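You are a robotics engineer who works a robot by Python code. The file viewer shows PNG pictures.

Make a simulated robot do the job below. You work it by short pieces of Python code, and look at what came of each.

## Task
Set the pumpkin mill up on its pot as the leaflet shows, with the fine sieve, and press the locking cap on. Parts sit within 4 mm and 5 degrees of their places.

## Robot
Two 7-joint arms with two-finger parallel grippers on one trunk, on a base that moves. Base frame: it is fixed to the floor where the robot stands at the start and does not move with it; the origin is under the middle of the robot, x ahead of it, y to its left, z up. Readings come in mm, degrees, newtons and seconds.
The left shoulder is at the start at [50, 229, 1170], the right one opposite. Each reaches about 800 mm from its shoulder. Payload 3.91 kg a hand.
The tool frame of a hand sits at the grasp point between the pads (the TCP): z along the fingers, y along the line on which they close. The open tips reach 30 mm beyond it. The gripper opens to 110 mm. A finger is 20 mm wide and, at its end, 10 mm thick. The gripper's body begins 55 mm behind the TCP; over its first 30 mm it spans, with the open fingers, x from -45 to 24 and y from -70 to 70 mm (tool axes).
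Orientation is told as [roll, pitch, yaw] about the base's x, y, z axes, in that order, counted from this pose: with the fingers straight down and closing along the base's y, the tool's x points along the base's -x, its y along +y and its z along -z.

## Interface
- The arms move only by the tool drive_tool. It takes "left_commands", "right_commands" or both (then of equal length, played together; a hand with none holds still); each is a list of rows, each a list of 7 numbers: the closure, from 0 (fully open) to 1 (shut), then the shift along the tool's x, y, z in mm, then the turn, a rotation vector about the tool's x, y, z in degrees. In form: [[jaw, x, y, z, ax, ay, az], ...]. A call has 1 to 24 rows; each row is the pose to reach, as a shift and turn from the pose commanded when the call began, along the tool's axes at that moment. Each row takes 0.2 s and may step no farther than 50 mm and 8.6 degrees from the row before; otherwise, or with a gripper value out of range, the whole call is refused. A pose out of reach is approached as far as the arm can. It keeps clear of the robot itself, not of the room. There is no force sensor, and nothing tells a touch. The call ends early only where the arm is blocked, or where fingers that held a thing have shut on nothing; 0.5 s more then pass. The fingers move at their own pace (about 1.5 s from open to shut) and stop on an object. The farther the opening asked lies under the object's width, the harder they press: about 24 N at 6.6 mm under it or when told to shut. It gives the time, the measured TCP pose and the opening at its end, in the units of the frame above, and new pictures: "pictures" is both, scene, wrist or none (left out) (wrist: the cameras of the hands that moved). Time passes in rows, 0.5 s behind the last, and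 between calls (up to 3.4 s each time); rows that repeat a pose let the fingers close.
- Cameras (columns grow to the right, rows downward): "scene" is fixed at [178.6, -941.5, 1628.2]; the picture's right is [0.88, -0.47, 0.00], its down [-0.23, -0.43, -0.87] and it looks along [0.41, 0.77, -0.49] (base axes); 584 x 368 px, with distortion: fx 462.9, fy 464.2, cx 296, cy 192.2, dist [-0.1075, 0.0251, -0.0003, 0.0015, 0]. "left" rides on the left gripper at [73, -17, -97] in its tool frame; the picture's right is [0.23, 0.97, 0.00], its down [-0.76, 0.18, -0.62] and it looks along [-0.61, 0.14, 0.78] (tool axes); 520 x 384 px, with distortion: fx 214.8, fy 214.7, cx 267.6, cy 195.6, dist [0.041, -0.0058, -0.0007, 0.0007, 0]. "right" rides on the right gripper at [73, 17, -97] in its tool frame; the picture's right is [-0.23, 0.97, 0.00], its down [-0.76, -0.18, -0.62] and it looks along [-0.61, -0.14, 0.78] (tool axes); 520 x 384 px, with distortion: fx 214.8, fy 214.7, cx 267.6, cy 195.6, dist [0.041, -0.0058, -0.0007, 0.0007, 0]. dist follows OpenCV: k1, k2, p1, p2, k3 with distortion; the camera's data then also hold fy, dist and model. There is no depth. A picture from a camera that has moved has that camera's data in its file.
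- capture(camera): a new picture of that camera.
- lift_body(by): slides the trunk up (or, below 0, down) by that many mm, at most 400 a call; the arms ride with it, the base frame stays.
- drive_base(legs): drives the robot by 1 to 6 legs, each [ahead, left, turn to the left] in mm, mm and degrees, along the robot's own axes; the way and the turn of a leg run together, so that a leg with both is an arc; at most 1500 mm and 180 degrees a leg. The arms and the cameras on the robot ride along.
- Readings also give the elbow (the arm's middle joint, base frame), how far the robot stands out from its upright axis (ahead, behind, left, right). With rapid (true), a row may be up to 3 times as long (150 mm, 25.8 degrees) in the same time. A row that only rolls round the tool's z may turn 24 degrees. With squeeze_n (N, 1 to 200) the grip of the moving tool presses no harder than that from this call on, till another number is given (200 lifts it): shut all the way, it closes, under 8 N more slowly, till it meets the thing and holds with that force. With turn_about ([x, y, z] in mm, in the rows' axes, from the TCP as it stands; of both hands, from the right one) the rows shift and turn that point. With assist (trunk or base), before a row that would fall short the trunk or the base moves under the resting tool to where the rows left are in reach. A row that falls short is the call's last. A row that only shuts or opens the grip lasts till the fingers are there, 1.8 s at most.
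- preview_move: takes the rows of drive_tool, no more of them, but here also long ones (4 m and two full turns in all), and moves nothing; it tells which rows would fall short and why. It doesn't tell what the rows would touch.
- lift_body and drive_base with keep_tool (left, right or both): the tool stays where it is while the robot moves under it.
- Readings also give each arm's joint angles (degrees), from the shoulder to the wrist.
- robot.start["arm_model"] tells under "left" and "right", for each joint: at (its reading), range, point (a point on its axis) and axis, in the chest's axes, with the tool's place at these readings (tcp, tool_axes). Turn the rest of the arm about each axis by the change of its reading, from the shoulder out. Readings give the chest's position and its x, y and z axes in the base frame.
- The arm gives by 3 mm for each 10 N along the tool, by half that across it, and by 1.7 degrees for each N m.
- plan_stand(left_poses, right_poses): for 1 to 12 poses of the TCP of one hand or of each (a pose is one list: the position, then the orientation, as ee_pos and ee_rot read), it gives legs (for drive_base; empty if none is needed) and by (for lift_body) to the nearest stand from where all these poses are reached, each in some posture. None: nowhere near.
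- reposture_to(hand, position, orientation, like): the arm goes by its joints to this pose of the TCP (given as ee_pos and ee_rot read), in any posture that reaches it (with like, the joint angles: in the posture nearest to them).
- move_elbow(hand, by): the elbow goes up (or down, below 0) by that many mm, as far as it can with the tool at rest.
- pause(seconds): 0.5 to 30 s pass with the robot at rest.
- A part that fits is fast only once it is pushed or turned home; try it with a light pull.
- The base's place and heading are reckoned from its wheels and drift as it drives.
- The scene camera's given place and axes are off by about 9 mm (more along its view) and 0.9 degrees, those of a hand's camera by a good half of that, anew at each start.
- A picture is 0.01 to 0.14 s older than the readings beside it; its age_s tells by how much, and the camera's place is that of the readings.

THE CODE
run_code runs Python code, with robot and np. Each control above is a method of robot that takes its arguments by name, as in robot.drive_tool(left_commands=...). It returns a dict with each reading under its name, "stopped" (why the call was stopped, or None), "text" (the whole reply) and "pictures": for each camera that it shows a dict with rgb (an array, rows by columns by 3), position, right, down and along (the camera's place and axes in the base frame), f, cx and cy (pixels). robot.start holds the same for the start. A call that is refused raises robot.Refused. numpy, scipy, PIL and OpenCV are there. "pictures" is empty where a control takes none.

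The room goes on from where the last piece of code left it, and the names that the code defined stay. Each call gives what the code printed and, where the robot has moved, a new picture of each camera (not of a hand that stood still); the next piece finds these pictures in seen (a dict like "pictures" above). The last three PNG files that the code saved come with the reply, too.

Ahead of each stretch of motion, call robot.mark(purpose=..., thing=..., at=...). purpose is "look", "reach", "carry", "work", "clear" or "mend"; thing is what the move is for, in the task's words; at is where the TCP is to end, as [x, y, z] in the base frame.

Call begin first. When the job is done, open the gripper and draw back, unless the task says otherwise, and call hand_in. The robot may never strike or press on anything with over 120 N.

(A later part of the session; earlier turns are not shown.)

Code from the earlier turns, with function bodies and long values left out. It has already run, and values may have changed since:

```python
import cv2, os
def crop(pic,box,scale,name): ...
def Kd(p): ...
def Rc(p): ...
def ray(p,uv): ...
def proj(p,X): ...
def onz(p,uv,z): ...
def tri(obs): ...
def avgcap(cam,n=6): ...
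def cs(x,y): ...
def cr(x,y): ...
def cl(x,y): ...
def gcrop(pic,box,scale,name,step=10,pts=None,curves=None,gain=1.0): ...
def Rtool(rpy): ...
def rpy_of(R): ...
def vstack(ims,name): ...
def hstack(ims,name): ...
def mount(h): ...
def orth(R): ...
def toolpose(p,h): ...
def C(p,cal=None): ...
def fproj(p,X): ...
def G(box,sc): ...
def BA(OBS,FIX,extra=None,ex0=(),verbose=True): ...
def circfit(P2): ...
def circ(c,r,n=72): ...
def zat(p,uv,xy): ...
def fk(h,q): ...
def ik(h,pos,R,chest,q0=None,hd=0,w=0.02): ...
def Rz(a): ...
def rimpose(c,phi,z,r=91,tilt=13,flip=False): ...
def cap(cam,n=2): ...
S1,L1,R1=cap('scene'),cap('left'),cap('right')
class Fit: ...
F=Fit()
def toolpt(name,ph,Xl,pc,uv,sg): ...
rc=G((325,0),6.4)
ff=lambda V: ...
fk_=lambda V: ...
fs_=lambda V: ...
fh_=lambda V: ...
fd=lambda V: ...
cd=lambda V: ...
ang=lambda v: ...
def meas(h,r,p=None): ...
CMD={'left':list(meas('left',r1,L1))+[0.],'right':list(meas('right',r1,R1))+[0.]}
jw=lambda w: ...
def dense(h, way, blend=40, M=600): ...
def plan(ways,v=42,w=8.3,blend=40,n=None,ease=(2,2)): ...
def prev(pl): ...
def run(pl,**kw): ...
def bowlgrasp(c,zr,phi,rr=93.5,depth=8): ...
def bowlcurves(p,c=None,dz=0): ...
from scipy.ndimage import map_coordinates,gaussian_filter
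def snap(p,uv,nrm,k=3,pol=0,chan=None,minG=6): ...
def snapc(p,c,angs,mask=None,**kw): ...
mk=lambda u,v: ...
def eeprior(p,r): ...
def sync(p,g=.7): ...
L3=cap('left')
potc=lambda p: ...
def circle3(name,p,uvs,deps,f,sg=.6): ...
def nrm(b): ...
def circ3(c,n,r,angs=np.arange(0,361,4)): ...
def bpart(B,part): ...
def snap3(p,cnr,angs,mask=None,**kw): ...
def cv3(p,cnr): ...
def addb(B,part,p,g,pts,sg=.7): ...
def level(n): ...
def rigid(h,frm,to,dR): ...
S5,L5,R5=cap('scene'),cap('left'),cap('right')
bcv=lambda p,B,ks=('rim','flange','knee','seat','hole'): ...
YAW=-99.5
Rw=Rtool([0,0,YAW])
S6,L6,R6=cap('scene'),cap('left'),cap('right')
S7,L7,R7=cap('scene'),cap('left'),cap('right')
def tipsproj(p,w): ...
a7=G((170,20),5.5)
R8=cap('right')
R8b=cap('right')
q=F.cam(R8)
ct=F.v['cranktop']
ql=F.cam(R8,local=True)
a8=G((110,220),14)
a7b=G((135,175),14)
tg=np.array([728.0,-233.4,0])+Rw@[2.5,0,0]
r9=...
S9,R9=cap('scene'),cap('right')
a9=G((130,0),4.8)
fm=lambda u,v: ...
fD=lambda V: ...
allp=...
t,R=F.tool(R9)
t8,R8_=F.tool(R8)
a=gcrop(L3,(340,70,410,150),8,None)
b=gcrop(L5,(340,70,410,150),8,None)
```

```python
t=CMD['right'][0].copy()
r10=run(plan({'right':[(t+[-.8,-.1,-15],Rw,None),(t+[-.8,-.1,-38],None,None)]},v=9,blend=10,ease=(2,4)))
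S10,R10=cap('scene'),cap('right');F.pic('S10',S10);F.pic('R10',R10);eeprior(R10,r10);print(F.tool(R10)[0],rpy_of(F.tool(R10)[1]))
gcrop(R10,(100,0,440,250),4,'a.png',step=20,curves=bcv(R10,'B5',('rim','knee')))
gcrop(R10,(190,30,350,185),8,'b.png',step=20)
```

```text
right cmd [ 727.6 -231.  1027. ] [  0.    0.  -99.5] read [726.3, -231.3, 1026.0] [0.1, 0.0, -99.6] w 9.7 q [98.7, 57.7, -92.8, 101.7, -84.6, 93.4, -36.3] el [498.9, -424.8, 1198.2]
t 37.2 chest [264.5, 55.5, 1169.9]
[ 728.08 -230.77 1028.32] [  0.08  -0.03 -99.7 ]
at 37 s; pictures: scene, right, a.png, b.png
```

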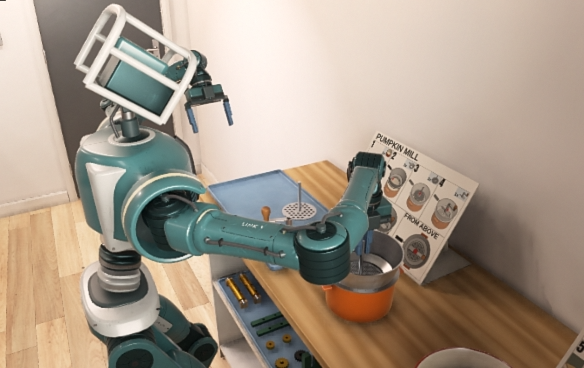

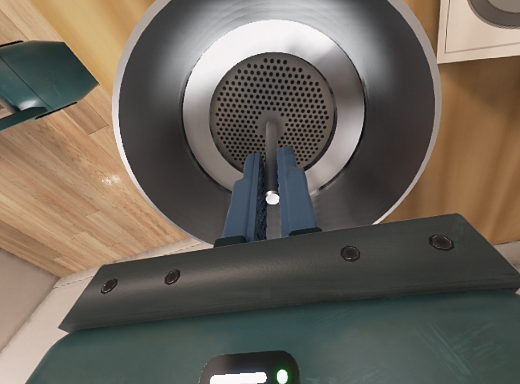

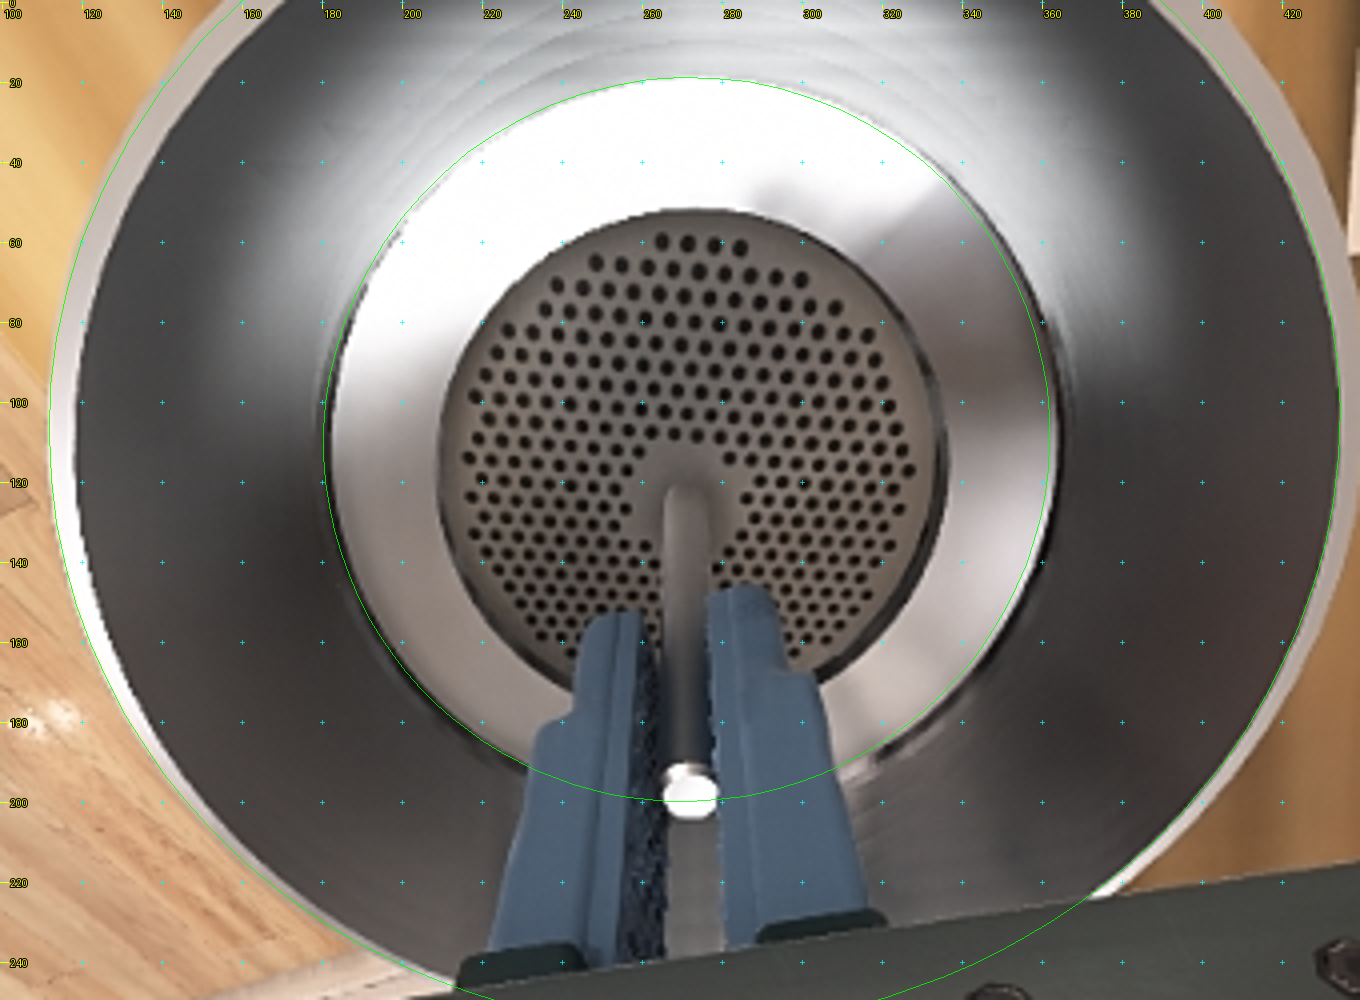

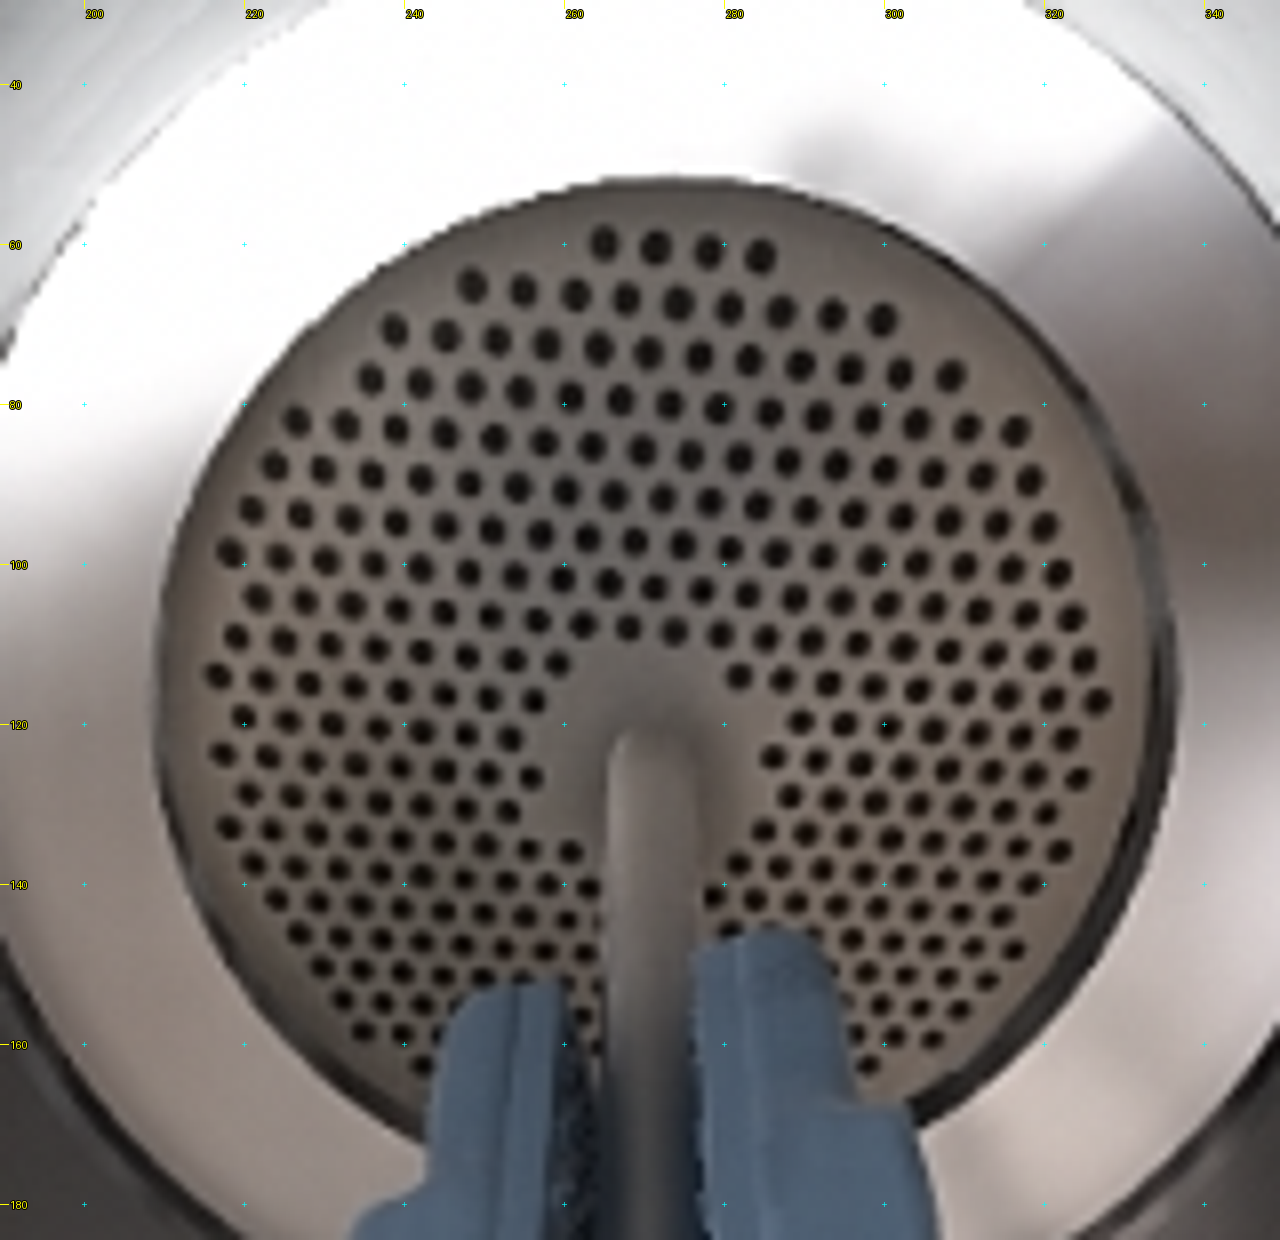

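```python
robot.mark(purpose='clear',thing='fine sieve',at=CMD['right'][0].round().tolist())
r11=run({'right':[[jw(34),0,0,0,0,0,0]]})
S11,R11=cap('scene'),cap('right',3);F.pic('S11',S11);F.pic('R11',R11);eeprior(R11,r11);print(F.tool(R11)[0],rpy_of(F.tool(R11)[1]))
hstack([gcrop(R10,(235,100,310,215),8,None),gcrop(R11,(235,100,310,215),8,None)],'a.png')
gcrop(R11,(100,0,450,250),4,'b.png',step=20)
def flow(a,b,pts,win=15):
    g=lambda p:cv2.cvtColor(p['rgb'],cv2.COLOR_RGB2GRAY);p0=np.float32(pts).reshape(-1,1,2)
    return (cv2.calcOpticalFlowPyrLK(g(a),g(b),p0,None,winSize=(win,win),maxLevel=0)[0]-p0).reshape(-1,2)
print(flow(R10,R11,[(270,75),(230,110),(310,115),(445,58),(95,82)]))
```

```text
right cmd [ 727.6 -231.  1027. ] [  0.    0.  -99.5] read [726.3, -231.4, 1026.0] [0.1, 0.0, -99.6] w 33.5 q [98.7, 57.7, -92.8, 101.6, -84.6, 93.4, -36.3] el [496.6, -422.3, 1196.8]
t 38.4 chest [264.4, 55.5, 1169.9]
[ 728.07 -230.86 1028.31] [  0.08  -0.03 -99.7 ]
[[-0.05 -0.18]
 [ 0.07 -0.28]
 [-0.2  -0.31]
 [-0.05 -0.14]
 [ 0.29  0.16]]
at 38 s; pictures: scene, right, a.png, b.png
```

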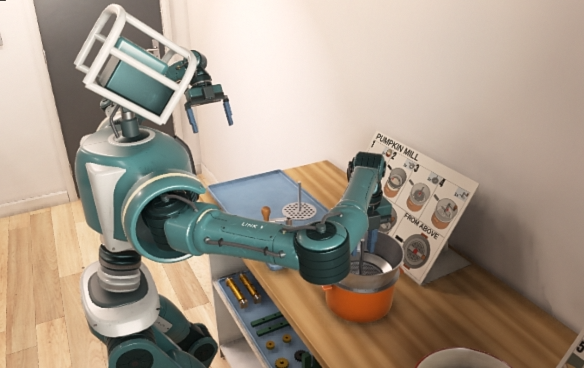

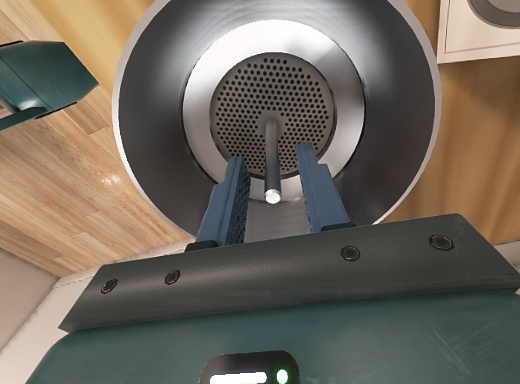

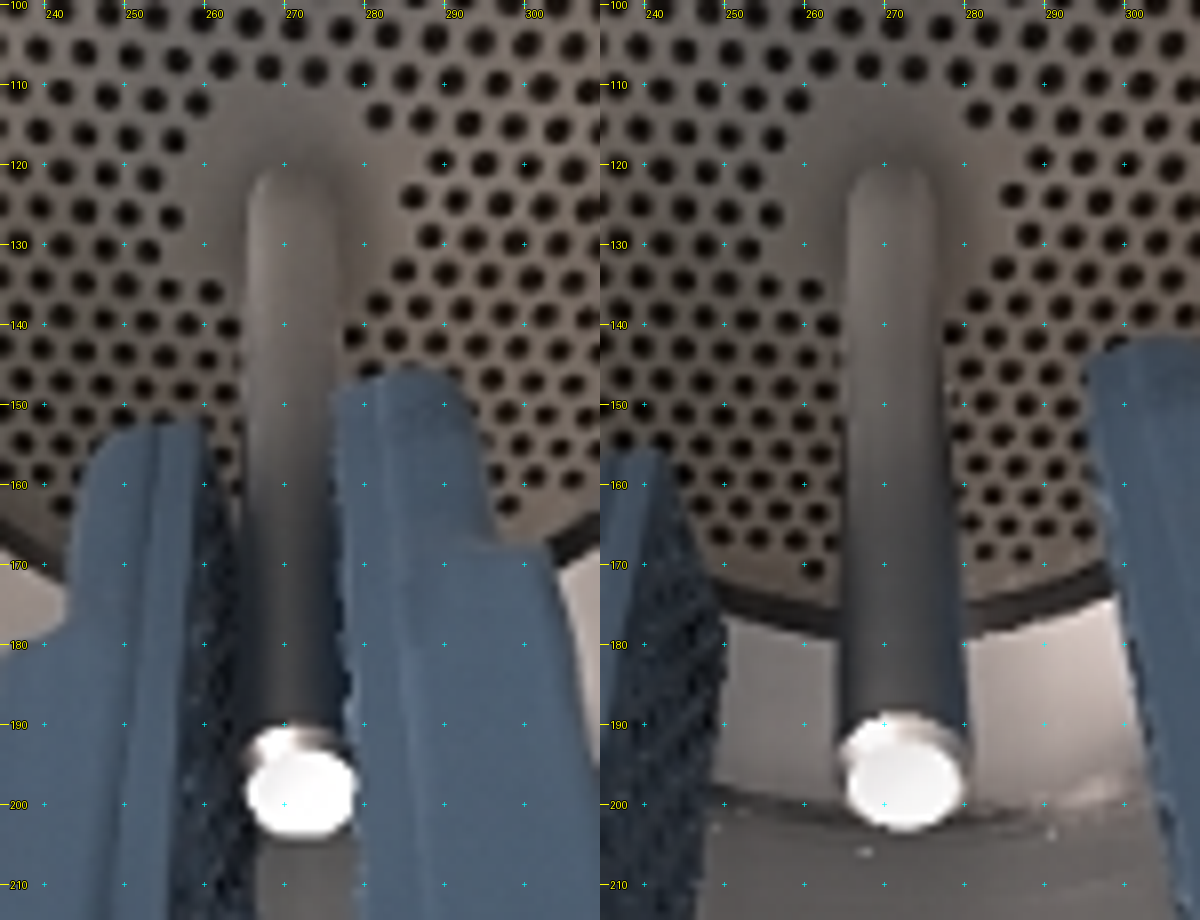

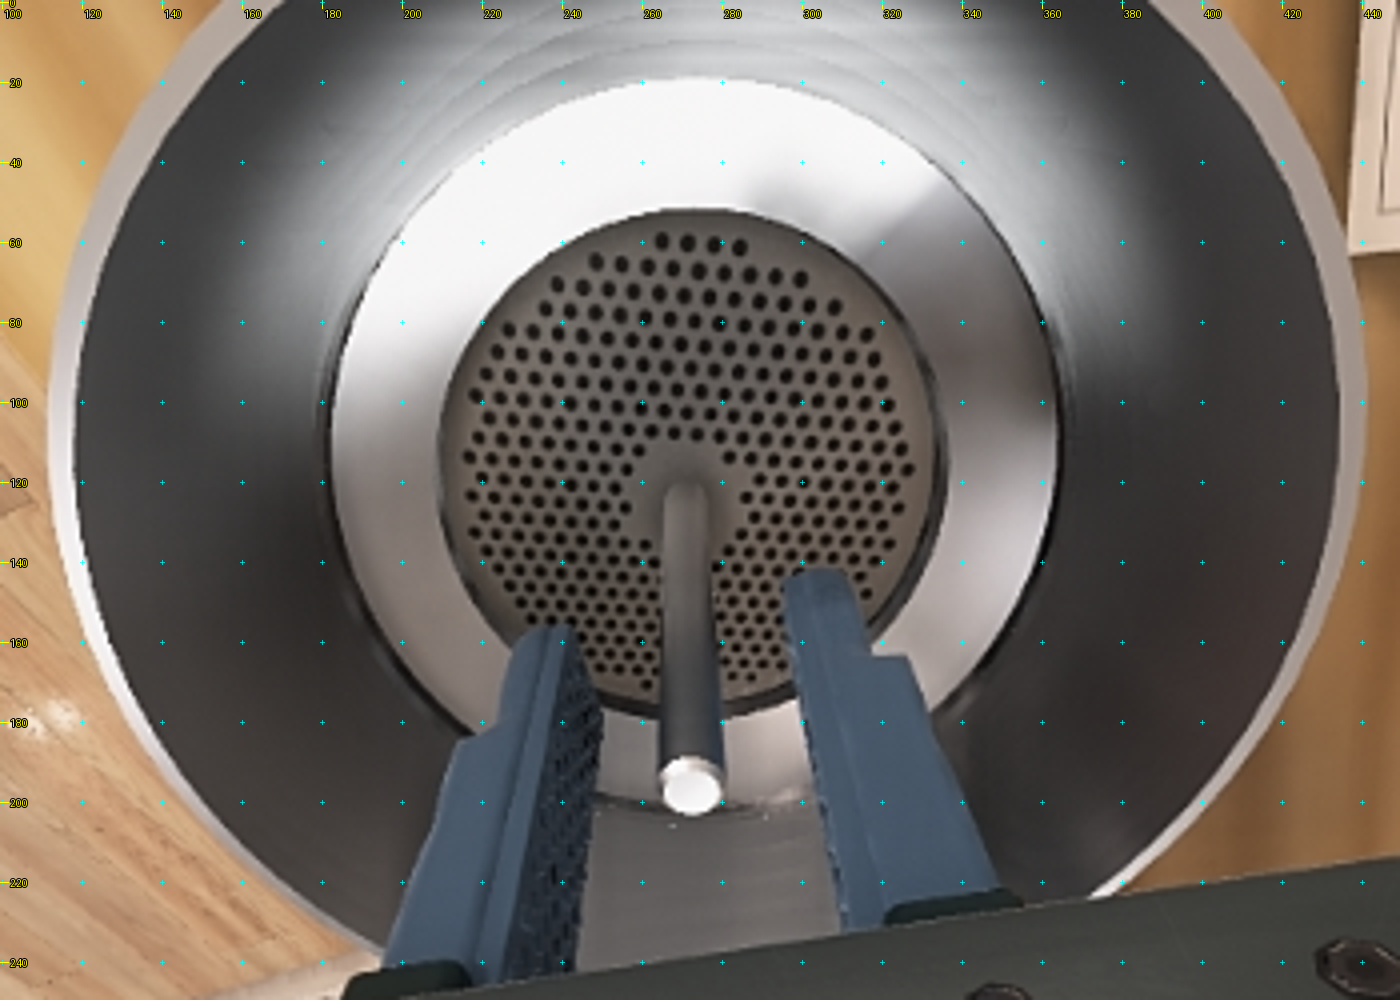

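```python
a11=G((235,100),8)
F.pt('finetop',[(R7,a7(554,716))],.4)
F.var('SP',[727.3,-233.2,1031])
F.pt('SP',[(R11,a11(904-600,784))],.3)
dpts=snapc(R9,fD(F.v),np.r_[-40:200:12],mask=fm,pol=-1,k=3)+[-.06,-.26]+flow(R9,R10,[(270,75),(230,110),(310,115)]).mean(0)*0
def fdisc(V): n=nrm(V['B5']);return V['SP']-n*(V['finetop'][2]-V['zs'][0]),n,V['rs'][0]
circle3('disc',R11,dpts,['SP','B5','finetop','zs','rs'],fdisc)
fm2=lambda u,v:not(v>140 and 225-(v-150)*.42<u<318+(v-150)*.45) and v<243-(u-190)*.11
for it in range(2):
    allp=[]
    for part,an,kw in[('rimout',np.r_[0:360:10],dict(pol=1,chan=[1,0,-1],k=5)),('rimin',np.r_[0:360:10],dict(pol=1,k=5)),('knee',np.r_[150:230:10,300:380:10],dict(pol=-1,k=3)),('seat',np.r_[50:170:12,200:360:12],dict(pol=1,k=2.5))]:
        d,f=bpart('B5',part);pts=snap3(R11,f(F.v),an,mask=fm2,**kw);circle3('B5'+part,R11,pts,d,f,.8);allp+=list(pts)
    F.solve()
F.show(['B5','SP','pot','seat','finetop','zs','cranktop','captop','cal_right'],thr=3)
t,R=F.tool(R11);print(t,R.T@(F.v['SP']-t),fdisc(F.v),bpart('B5','seat')[1](F.v))
sync(R11,.5)
ct=F.v['cranktop'].copy();CY=160.3-360;Rcr=Rtool([0,0,CY]);t=CMD['right'][0].copy()
pl=plan({'right':[((t[0],t[1],1062),Rtool([0,0,YAW-6]),jw(40)),((t[0],t[1],1095),None,None),((ct[0],ct[1],1080),None,None),((ct[0],ct[1],ct[2]+47),Rcr,jw(48))]},blend=[5,33,60],ease=(3,4))
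for a in pl['right']:print((CMD['right'][0]+CMD['right'][1]@a[1:4]).round(),np.round(a[6]))
prev(pl)
```

```text
B5 [ 727.22 -233.83 1004.55   -0.05   -0.29] +- [0.38 0.39 0.59 0.14 0.17]
SP [ 726.41 -232.75 1031.76] +- [0.43 0.54 0.77]
pot [ 727.36 -234.15  947.19   83.25] +- [0.47 0.39 0.77 0.22]
seat [867.64  57.72] +- [0.86 0.19]
finetop [803.8   66.6  964.22] +- [0.42 0.41 0.64]
zs [858.96] +- [0.77]
cranktop [681.4   53.72 947.75] +- [0.46 0.42 0.63]
captop [626.46 167.77 874.  ] +- [0.71 0.69 1.04]
cal_right [-0.5  -0.48  0.03 -1.37  0.2   0.81] +- [0.1  0.09 0.08 0.38 0.36 0.53]
  !! circ rimout L2 [ 0.2 -5.5  0.   0.3  0.3  0.1 -0.  -0.1  0.  -0.2  0.4]
[ 726.92 -230.59 1027.79] [-2.21 -0.14 -3.97] (array([ 726.51, -232.21,  926.51]), array([-0.  , -0.01,  1.  ]), np.float64(56.534264803000525)) (array([ 727.29, -233.46,  930.76]), array([-0.  , -0.01,  1.  ]), np.float64(57.72095370522359))
sync right [-0.69  0.45  0.79] [ 0.   -0.07 -0.17]
[ 727. -231. 1034.] 1.0
[ 727. -231. 1055.] 5.0
[ 727. -230. 1084.] 11.0
[ 723. -206. 1094.] 19.0
[ 718. -172. 1092.] 27.0
[ 712. -137. 1090.] 36.0
[ 707. -103. 1088.] 44.0
[ 701.  -69. 1086.] 52.0
[ 695.  -34. 1085.] 60.0
[ 690.    0. 1083.] 68.0
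[ 686.   28. 1074.] 76.0
[ 683.   46. 1056.] 84.0
[ 682.   53. 1033.] 91.0
[ 681.   54. 1012.] 96.0
[681.  54. 999.] 99.0
[681.  54. 995.] 100.0
{'right': 16} every row is in reach
at 38 s; pictures: scene
```

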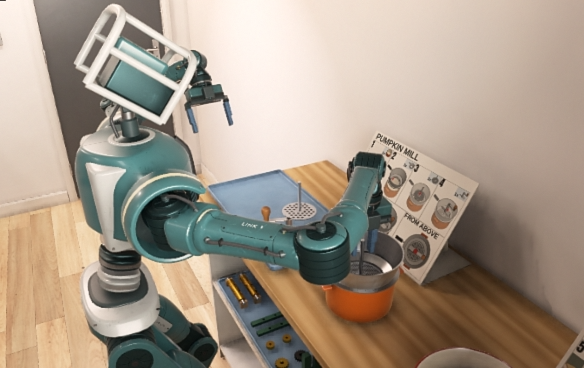

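```python
robot.mark(purpose='reach',thing='crank with its blade',at=ct.round().tolist())
r12=run(pl)
S12,R12=cap('scene'),cap('right');F.pic('S12',S12);F.pic('R12',R12);eeprior(R12,r12);print(F.tool(R12)[0],rpy_of(F.tool(R12)[1]))
q=F.cam(R12)
gcrop(R12,(200,40,340,240),6,'a.png',curves=[fproj(q,circ(ct,9.7)),fproj(q,circ(ct,5.9)),fproj(q,circ([ct[0],ct[1],856],9.7))])
gcrop(R12,(0,0,520,300),2.8,'b.png',step=20,pts=fproj(q,[F.v[k] for k in('captop','SP','ph1')]))
```

```text
right cmd [681.4  53.7 994.8] [ -0.    0.  160.3] read [680.8, 57.1, 992.6] [0.1, 0.0, 160.3] w 47.6 q [101.5, 14.8, -100.9, 97.5, -79.8, 81.0, 100.6] el [619.1, -233.0, 1225.6]
t 42.1 chest [264.4, 55.6, 1170.1]
[681.85  55.71 994.19] [  0.21   0.12 160.3 ]
at 42 s; pictures: scene, right, a.png, b.png
```

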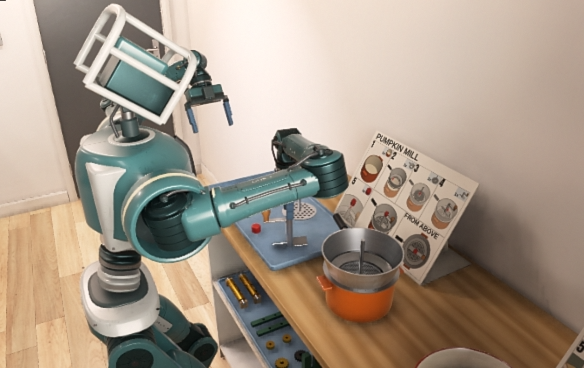

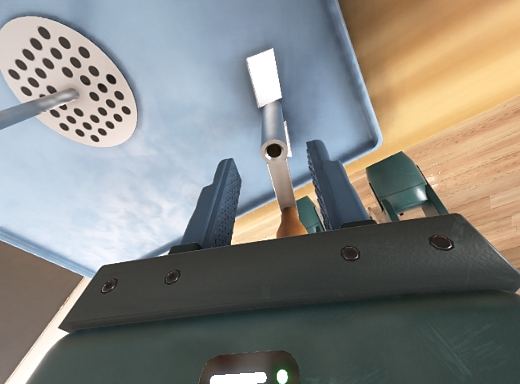

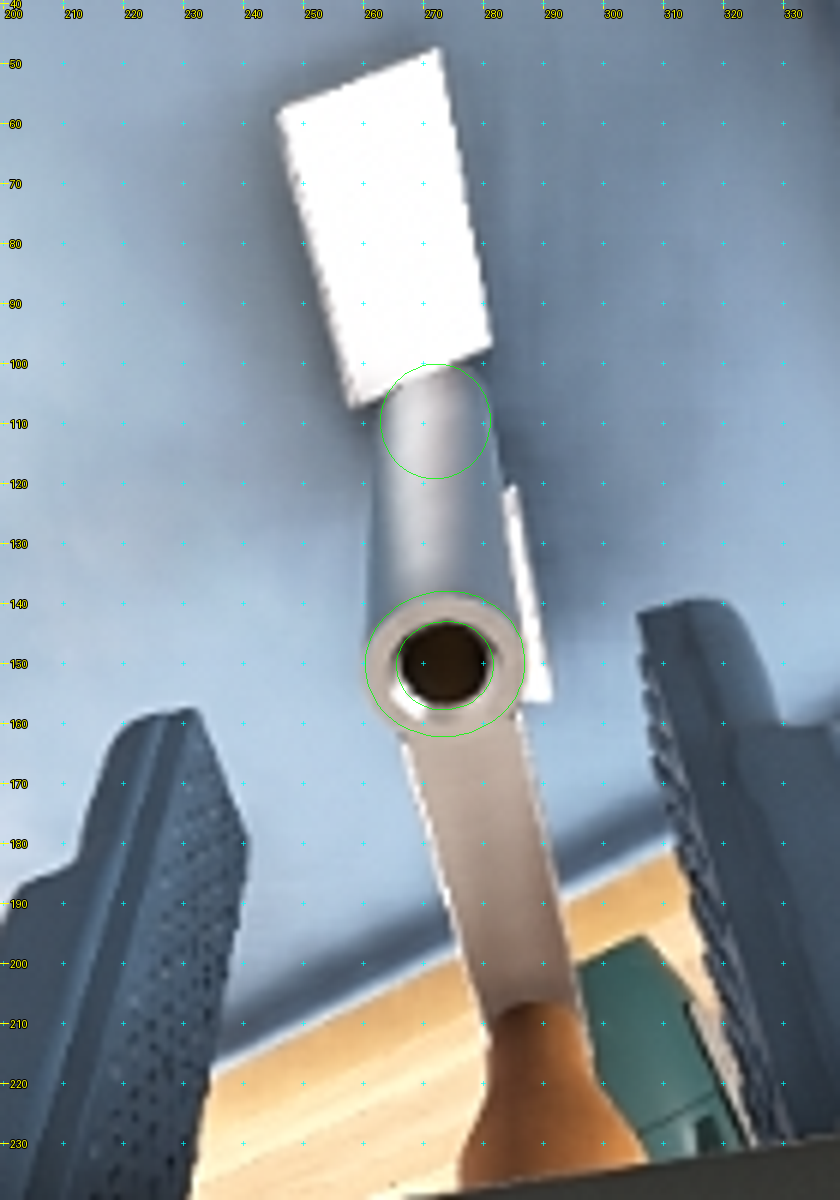

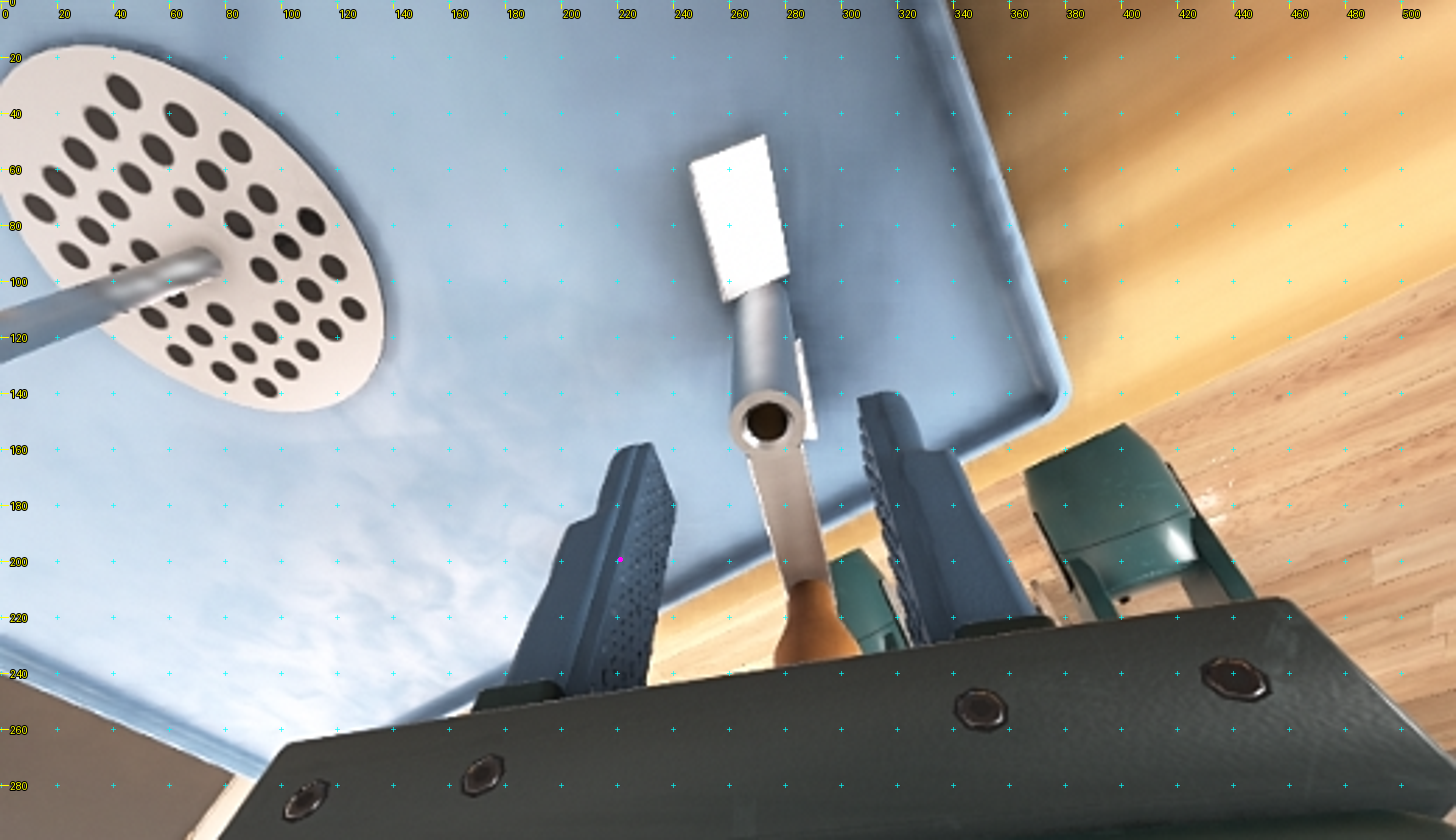

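```python
a12=G((200,40),6);b12=G((0,0),2.8)
F.pt('cranktop',[(R12,a12(443,663))],.4)
F.pt('bl1',[(R12,a12(440,47)),(R1,rc(102,700)),(R7,a7(313,763))],.6)
F.pt('bl2',[(R12,a12(280,112)),(R1,rc(208,727)),(R7,a7(293,713))],.6)
def blob(p,uv,rad=7):
    g=p['rgb'].astype(float).mean(2);u,v=np.round(uv).astype(int);y0=max(v-12,0);x0=max(u-12,0);w=g[y0:v+13,x0:u+13];th=(w.min()+np.percentile(w,80))/2
    n,lab,st,cen=cv2.connectedComponentsWithStats((w<th).astype(np.uint8));cen=cen[1:]+[x0,y0];return cen[np.argmin(np.linalg.norm(cen-uv,axis=1))]
for i in range(6):
    uv=fproj(F.cam(R12),F.v[f'_c{i}'])[0];bb=blob(R12,uv);print(uv,bb-uv)
    if np.linalg.norm(bb-uv)<3.5:F.pt(f'_c{i}',[(R12,bb)],.4)
F.solve();F.show(['cranktop','bl1','bl2','SP','zs','cal_right','captop'],thr=3)
e=onz(F.cam(R12),[a12(488,1040),a12(403,742),a12(593,1060),a12(520,715)],F.v['cranktop'][2]);print(ang(e[0]-e[1]),ang(e[2]-e[3]))
sync(R12,.7);ct=F.v['cranktop'].copy()
pl=plan({'right':[(ct+[0,0,20],Rcr,jw(40)),(ct,Rcr,jw(33))]},v=15,blend=15)
pl['right'].append([1.0]+pl['right'][-1][1:])
r13=run(pl)
R13=cap('right');F.pic('R13',R13);eeprior(R13,r13);print(F.tool(R13)[0],rpy_of(F.tool(R13)[1]))
q=F.cam(R13)
gcrop(R13,(210,45,330,240),6,'a.png',curves=[fproj(q,circ(ct,9.7)),fproj(q,circ(ct,5.9)),fproj(q,circ([ct[0],ct[1],856],9.7))],pts=fproj(q,[F.v['bl1'],F.v['bl2']]))
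```

```text
[126.06 109.74] [-0.29  0.05]
[109.68 124.34] [-0.18  0.16]
[ 94.83 137.95] [-0.33  0.05]
[44.61 32.37] [-0.95  0.13]
[36.9  43.85] [-1.24 -0.28]
[14.6  73.88] [-0.85  0.16]
cranktop [681.62  53.95 947.77] +- [0.37 0.34 0.59]
bl1 [726.18  25.26 858.22] +- [0.5  0.5  1.53]
bl2 [733.77  46.73 875.59] +- [0.47 0.47 1.33]
SP [ 726.43 -232.64 1031.84] +- [0.42 0.53 0.76]
zs [859.25] +- [0.68]
cal_right [-0.48 -0.47  0.07 -1.37  0.24  0.69] +- [0.09 0.08 0.07 0.33 0.34 0.5 ]
captop [626.49 167.9  874.14] +- [0.69 0.67 1.02]
  !! circ rimout L2 [ 0.2 -5.5  0.   0.3  0.4  0.1 -0.  -0.1  0.  -0.2  0.3]
160.7492379197235 160.50913732937084
sync right [ 0.02  2.45 -1.21] [-0.18 -0.01 -0.04]
right cmd [681.6  53.9 947.8] [  0.    0.  160.3] read [681.5, 53.6, 946.7] [-0.2, 0.0, 160.4] w 19.7 q [98.0, 14.7, -105.2, 97.7, -83.9, 75.9, 101.0] el [618.8, -233.3, 1206.7]
t 44.0 chest [264.6, 55.7, 1170.1]
[682.11  53.2  947.55] [ -0.08   0.06 160.32]
at 44 s; pictures: scene, right, a.png
```

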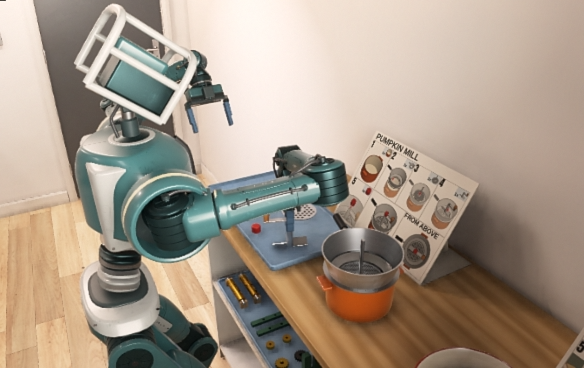

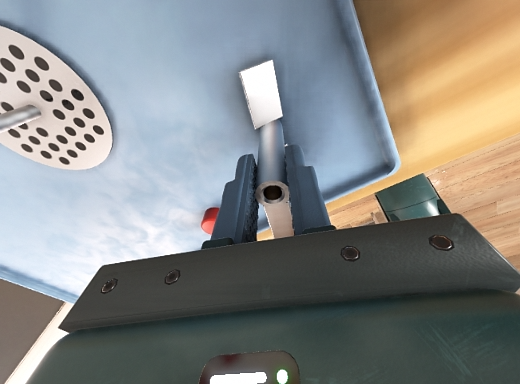

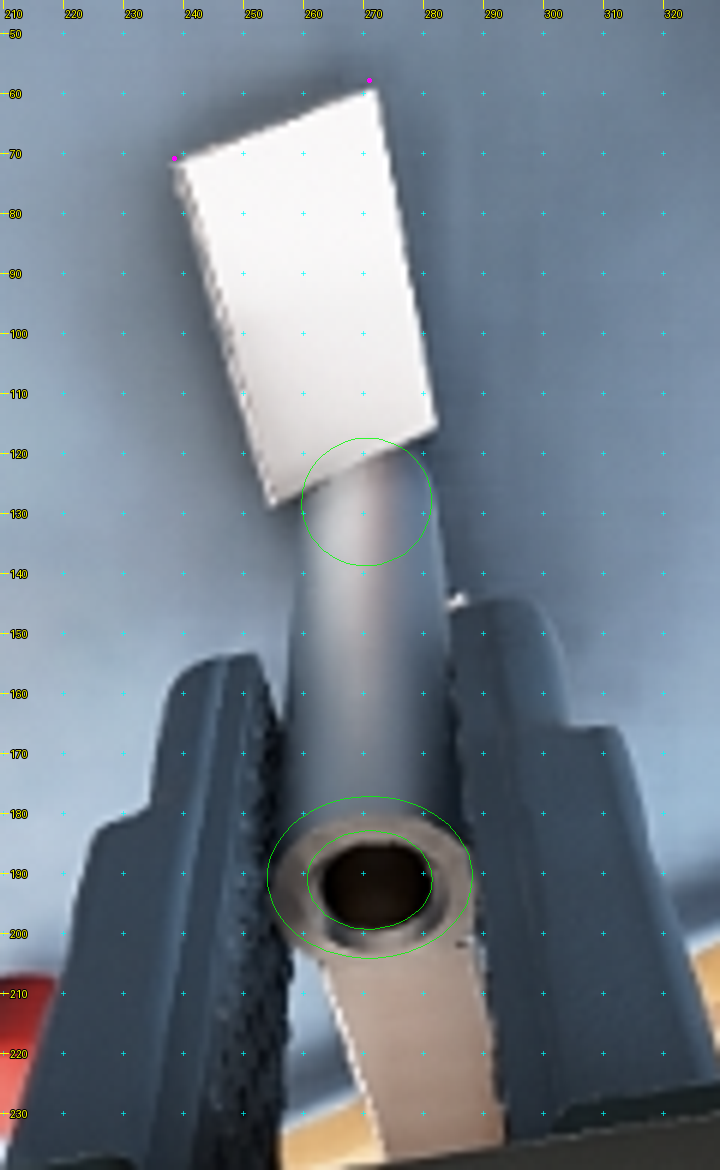

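```python
sync(R13,.4);t=CMD['right'][0].copy();SP=F.v['SP'].copy()
pl=plan({'right':[(t+[0,0,40],Rcr,None),((t[0]+4,t[1]-20,1160),None,None),((SP[0],SP[1],1165),Rw,None),((SP[0],SP[1],1133),Rw,None)]},v=40,blend=[20,85,30],ease=(3,4))
robot.mark(purpose='carry',thing='crank onto the sieve spindle',at=[726,-233,1019])
assert 'every row' in robot.preview_move(right_commands=pl['right'])['text']
r14=run(pl)
S14,R14,L14=cap('scene',3),cap('right',3),cap('left',3);F.pic('S14',S14);F.pic('R14',R14);eeprior(R14,r14);print(F.tool(R14)[0],rpy_of(F.tool(R14)[1]))
print(flow(R13,R14,[(272,59),(239,71),(272,192)],9))
gcrop(R14,(160,0,380,215),6,'a.png',step=20,curves=bcv(R14,'B5',('rim','knee','seat')))
gcrop(S14,(335,180,400,280),11,'b.png',pts=fproj(F.cam(S14),SP))
```

```text
sync right [ 0.49 -0.75 -0.22] [ 0.06 -0.08  0.02]
right cmd [ 726.4 -232.6 1133. ] [  0.    0.  -99.5] read [726.3, -232.6, 1132.9] [0.0, 0.3, -99.6] w 19.7 q [111.5, 54.4, -91.3, 94.9, -75.7, 104.8, -38.2] el [501.5, -411.3, 1243.6]
t 47.9 chest [264.3, 56.3, 1170.9]
[ 726.38 -232.22 1134.63] [ -0.02   0.22 -99.7 ]
[[  -4.32    1.96]
 [   6.83   -3.21]
 [  47.13 -206.04]]
at 48 s; pictures: scene, right, a.png, b.png
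```

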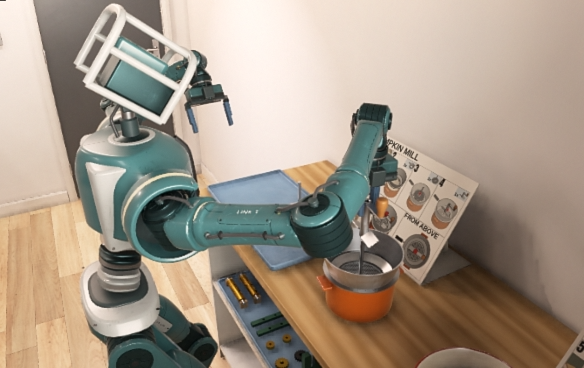

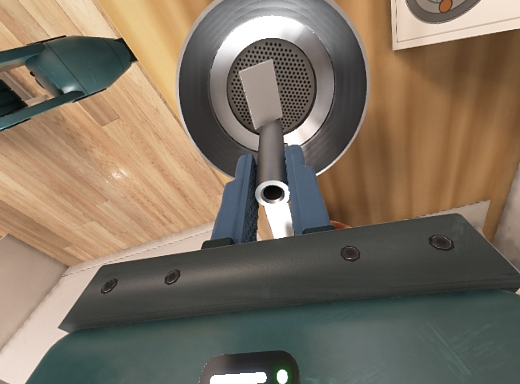

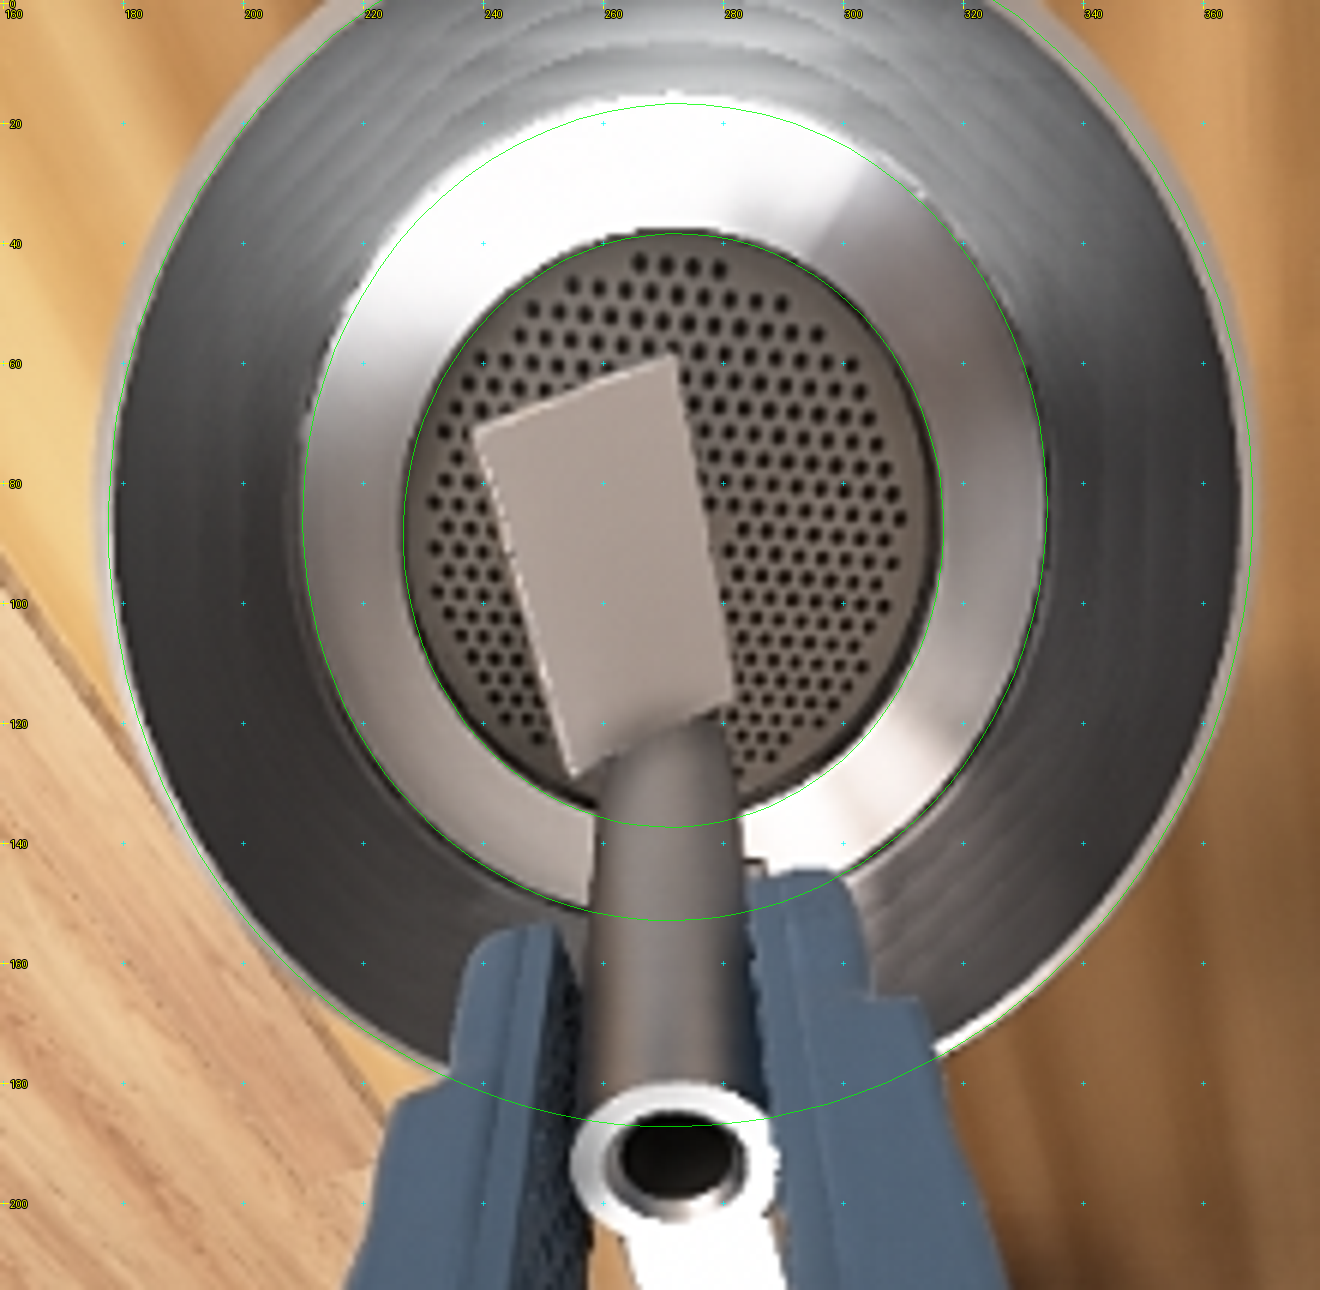

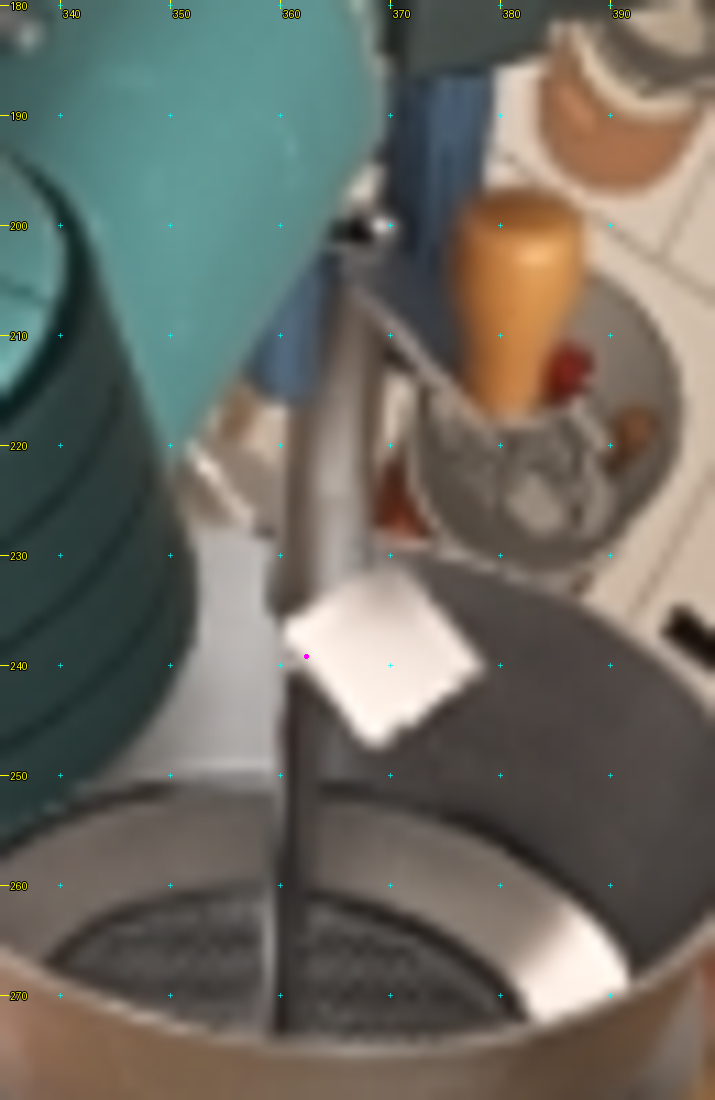

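```python
a14=G((160,0),6)
def holes(p,box):
    g=p['rgb'].astype(float).mean(2);d=gaussian_filter(g,.8)-gaussian_filter(g,2.2)
    from scipy.ndimage import minimum_filter
    ys,xs=np.nonzero((d==minimum_filter(d,3))&(d<-7));o=[]
    for x,y in zip(xs,ys):
        if box[0]<x<box[2] and box[1]<y<box[3]:
            o.append((x+.5*(d[y,x-1]-d[y,x+1])/(d[y,x-1]-2*d[y,x]+d[y,x+1]),y+.5*(d[y-1,x]-d[y+1,x])/(d[y-1,x]-2*d[y,x]+d[y+1,x])))
    return np.array(o)
H11=holes(R11,(205,50,335,175))
want=[(265,60),(284,61),(238,71),(308,76),(218,98),(326,117),(218,133),(318,140),(232,155),(309,156)]
HS=[H11[np.argmin(np.linalg.norm(H11-w_,axis=1))] for w_ in want]
for i,uv in enumerate(HS):
    F.var(f'_s{i}',onz(F.cam(R11),uv,926.5));F.pt(f'_s{i}',[(R11,uv)],.3)
    F.add(f'splane{i}',[f'_s{i}','SP','B5','finetop','zs','rs'],lambda V,i=i:(V[f'_s{i}']-fdisc(V)[0])@fdisc(V)[1]/.2)
def regbowl(p,mask,holes_=True,tol=1.5):
    for it in range(2):
        allp=[]
        for part,an,kw in[('rimout',np.r_[0:360:10],dict(pol=1,chan=[1,0,-1],k=4)),('rimin',np.r_[0:360:10],dict(pol=1,k=4)),('seat',np.r_[0:360:15],dict(pol=1,k=2.5))]:
            d,f=bpart('B5',part);pts=snap3(p,f(F.v),an,mask=mask,**kw)
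            if len(pts)>1:circle3('B5'+part,p,pts,d,f,.8);allp+=list(pts)
        F.solve()
    if holes_:
        Hh=holes(p,(190,20,350,190))
        for i in range(len(HS)):
            uv=fproj(F.cam(p),F.v[f'_s{i}'])[0];k=np.argmin(np.linalg.norm(Hh-uv,axis=1));print((Hh[k]-uv).round(2),end=' ')
            if np.linalg.norm(Hh[k]-uv)<tol and mask(*uv):F.pt(f'_s{i}',[(p,Hh[k])],.3);allp.append(Hh[k])
        print();F.solve()
    return allp
fm3=lambda u,v:not(v>138 and 232-(v-150)*.35<u<305+(v-150)*.35) and not(252<u<288 and v>110) and v<243-(u-190)*.11
allp=regbowl(R14,fm3)
# crank pose in the hand: rigid move of the tray model
F.var('K14',np.r_[SP[:2],1134,0,0,100.2]);F.add('K14 prior',['K14']+F.deps(R14)+F.deps(R13)+['cranktop'],lambda V:np.r_[V['K14'][3:5]/1.5,(V['K14'][5]-100)/1.,((F.tool(R14,V)[0][2]-V['K14'][2])-(F.tool(R13,V)[0][2]-V['cranktop'][2]))/.2])
def kx(V,X,K='K14'):
    k=V[K];return k[:3]+cv2.Rodrigues(np.radians([k[3],k[4],0.]))[0]@Rz(k[5])@(X-V['cranktop'])
for nm,uv in(('cranktop',a14(675,1161)),('bl1',a14(674,354)),('bl2',a14(474,432))):
    F.add('K14'+nm,['K14','cranktop',nm]+F.deps(R14),lambda V,nm=nm,uv=uv:(fproj(F.cam(R14,V),kx(V,V[nm]))[0]-uv)/.5)
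for i in range(6):
    uv=fproj(F.cam(R13),F.v[f'_c{i}'])[0]
    if uv[0]>14:
        bb=blob(R13,uv);print(uv,bb-uv);F.pt(f'_c{i}',[(R13,bb)],.4)
F.solve();F.show(['K14','SP','B5','cal_right'],thr=3)
bot=kx(F.v,F.v['cranktop']-[0,0,91.5]);t,R=F.tool(R14);print('tool',t,rpy_of(R),'bottom',bot,'in tool',R.T@(bot-t),R.T@(F.v['K14'][:3]-t),'err',bot-F.v['SP'])
gcrop(R14,(160,0,380,215),5,'a.png',step=20,pts=allp,curves=[fproj(F.cam(R14),circ(bot,10)),fproj(F.cam(R14),circ(F.v['K14'][:3],10))])
L14=dict(L6,rgb=L14['rgb']);gcrop(L14,(235,200,290,245),18,'b.png',pts=fproj(F.cam(L14),[bot,F.v['SP']]))
```

```text
[ 0.06 -0.39] [ 0.29 -0.31] [-0.01 -0.42] [ 0.2  -0.18] [ 0.01 -0.31] [0.11 0.03] [-0.02 -0.26] [ 0.08 -0.08] [ 0.04 -0.22] [ 1.69 -0.84] 
[ 97.3 128.1] [0.68 1.46]
[ 79.34 144.35] [0.74 1.21]
[ 63.1  159.19] [0.8  1.03]
K14 [ 725.97 -234.44 1135.25    0.43   -0.08   99.96] +- [0.52 0.67 0.81 0.48 0.6  0.82]
SP [ 726.46 -232.19 1031.78] +- [0.38 0.47 0.72]
B5 [ 727.24 -233.35 1004.53   -0.1    -0.28] +- [0.33 0.34 0.57 0.12 0.16]
cal_right [-0.51 -0.45  0.07 -1.44  0.15  0.51] +- [0.09 0.08 0.07 0.33 0.34 0.49]
  !! circ rimout L2 [ 0.1 -5.5  0.   0.3  0.3  0.1 -0.  -0.2  0.  -0.3  0.3]
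tool [ 726.42 -233.15 1134.33] [ -0.01   0.2  -99.63] bottom [ 726.09 -233.75 1043.75] in tool [-0.97 -0.21 90.58] [-1.35 -0.23 -0.92] err [-0.37 -1.56 11.97]
at 48 s; pictures: a.png, b.png
```

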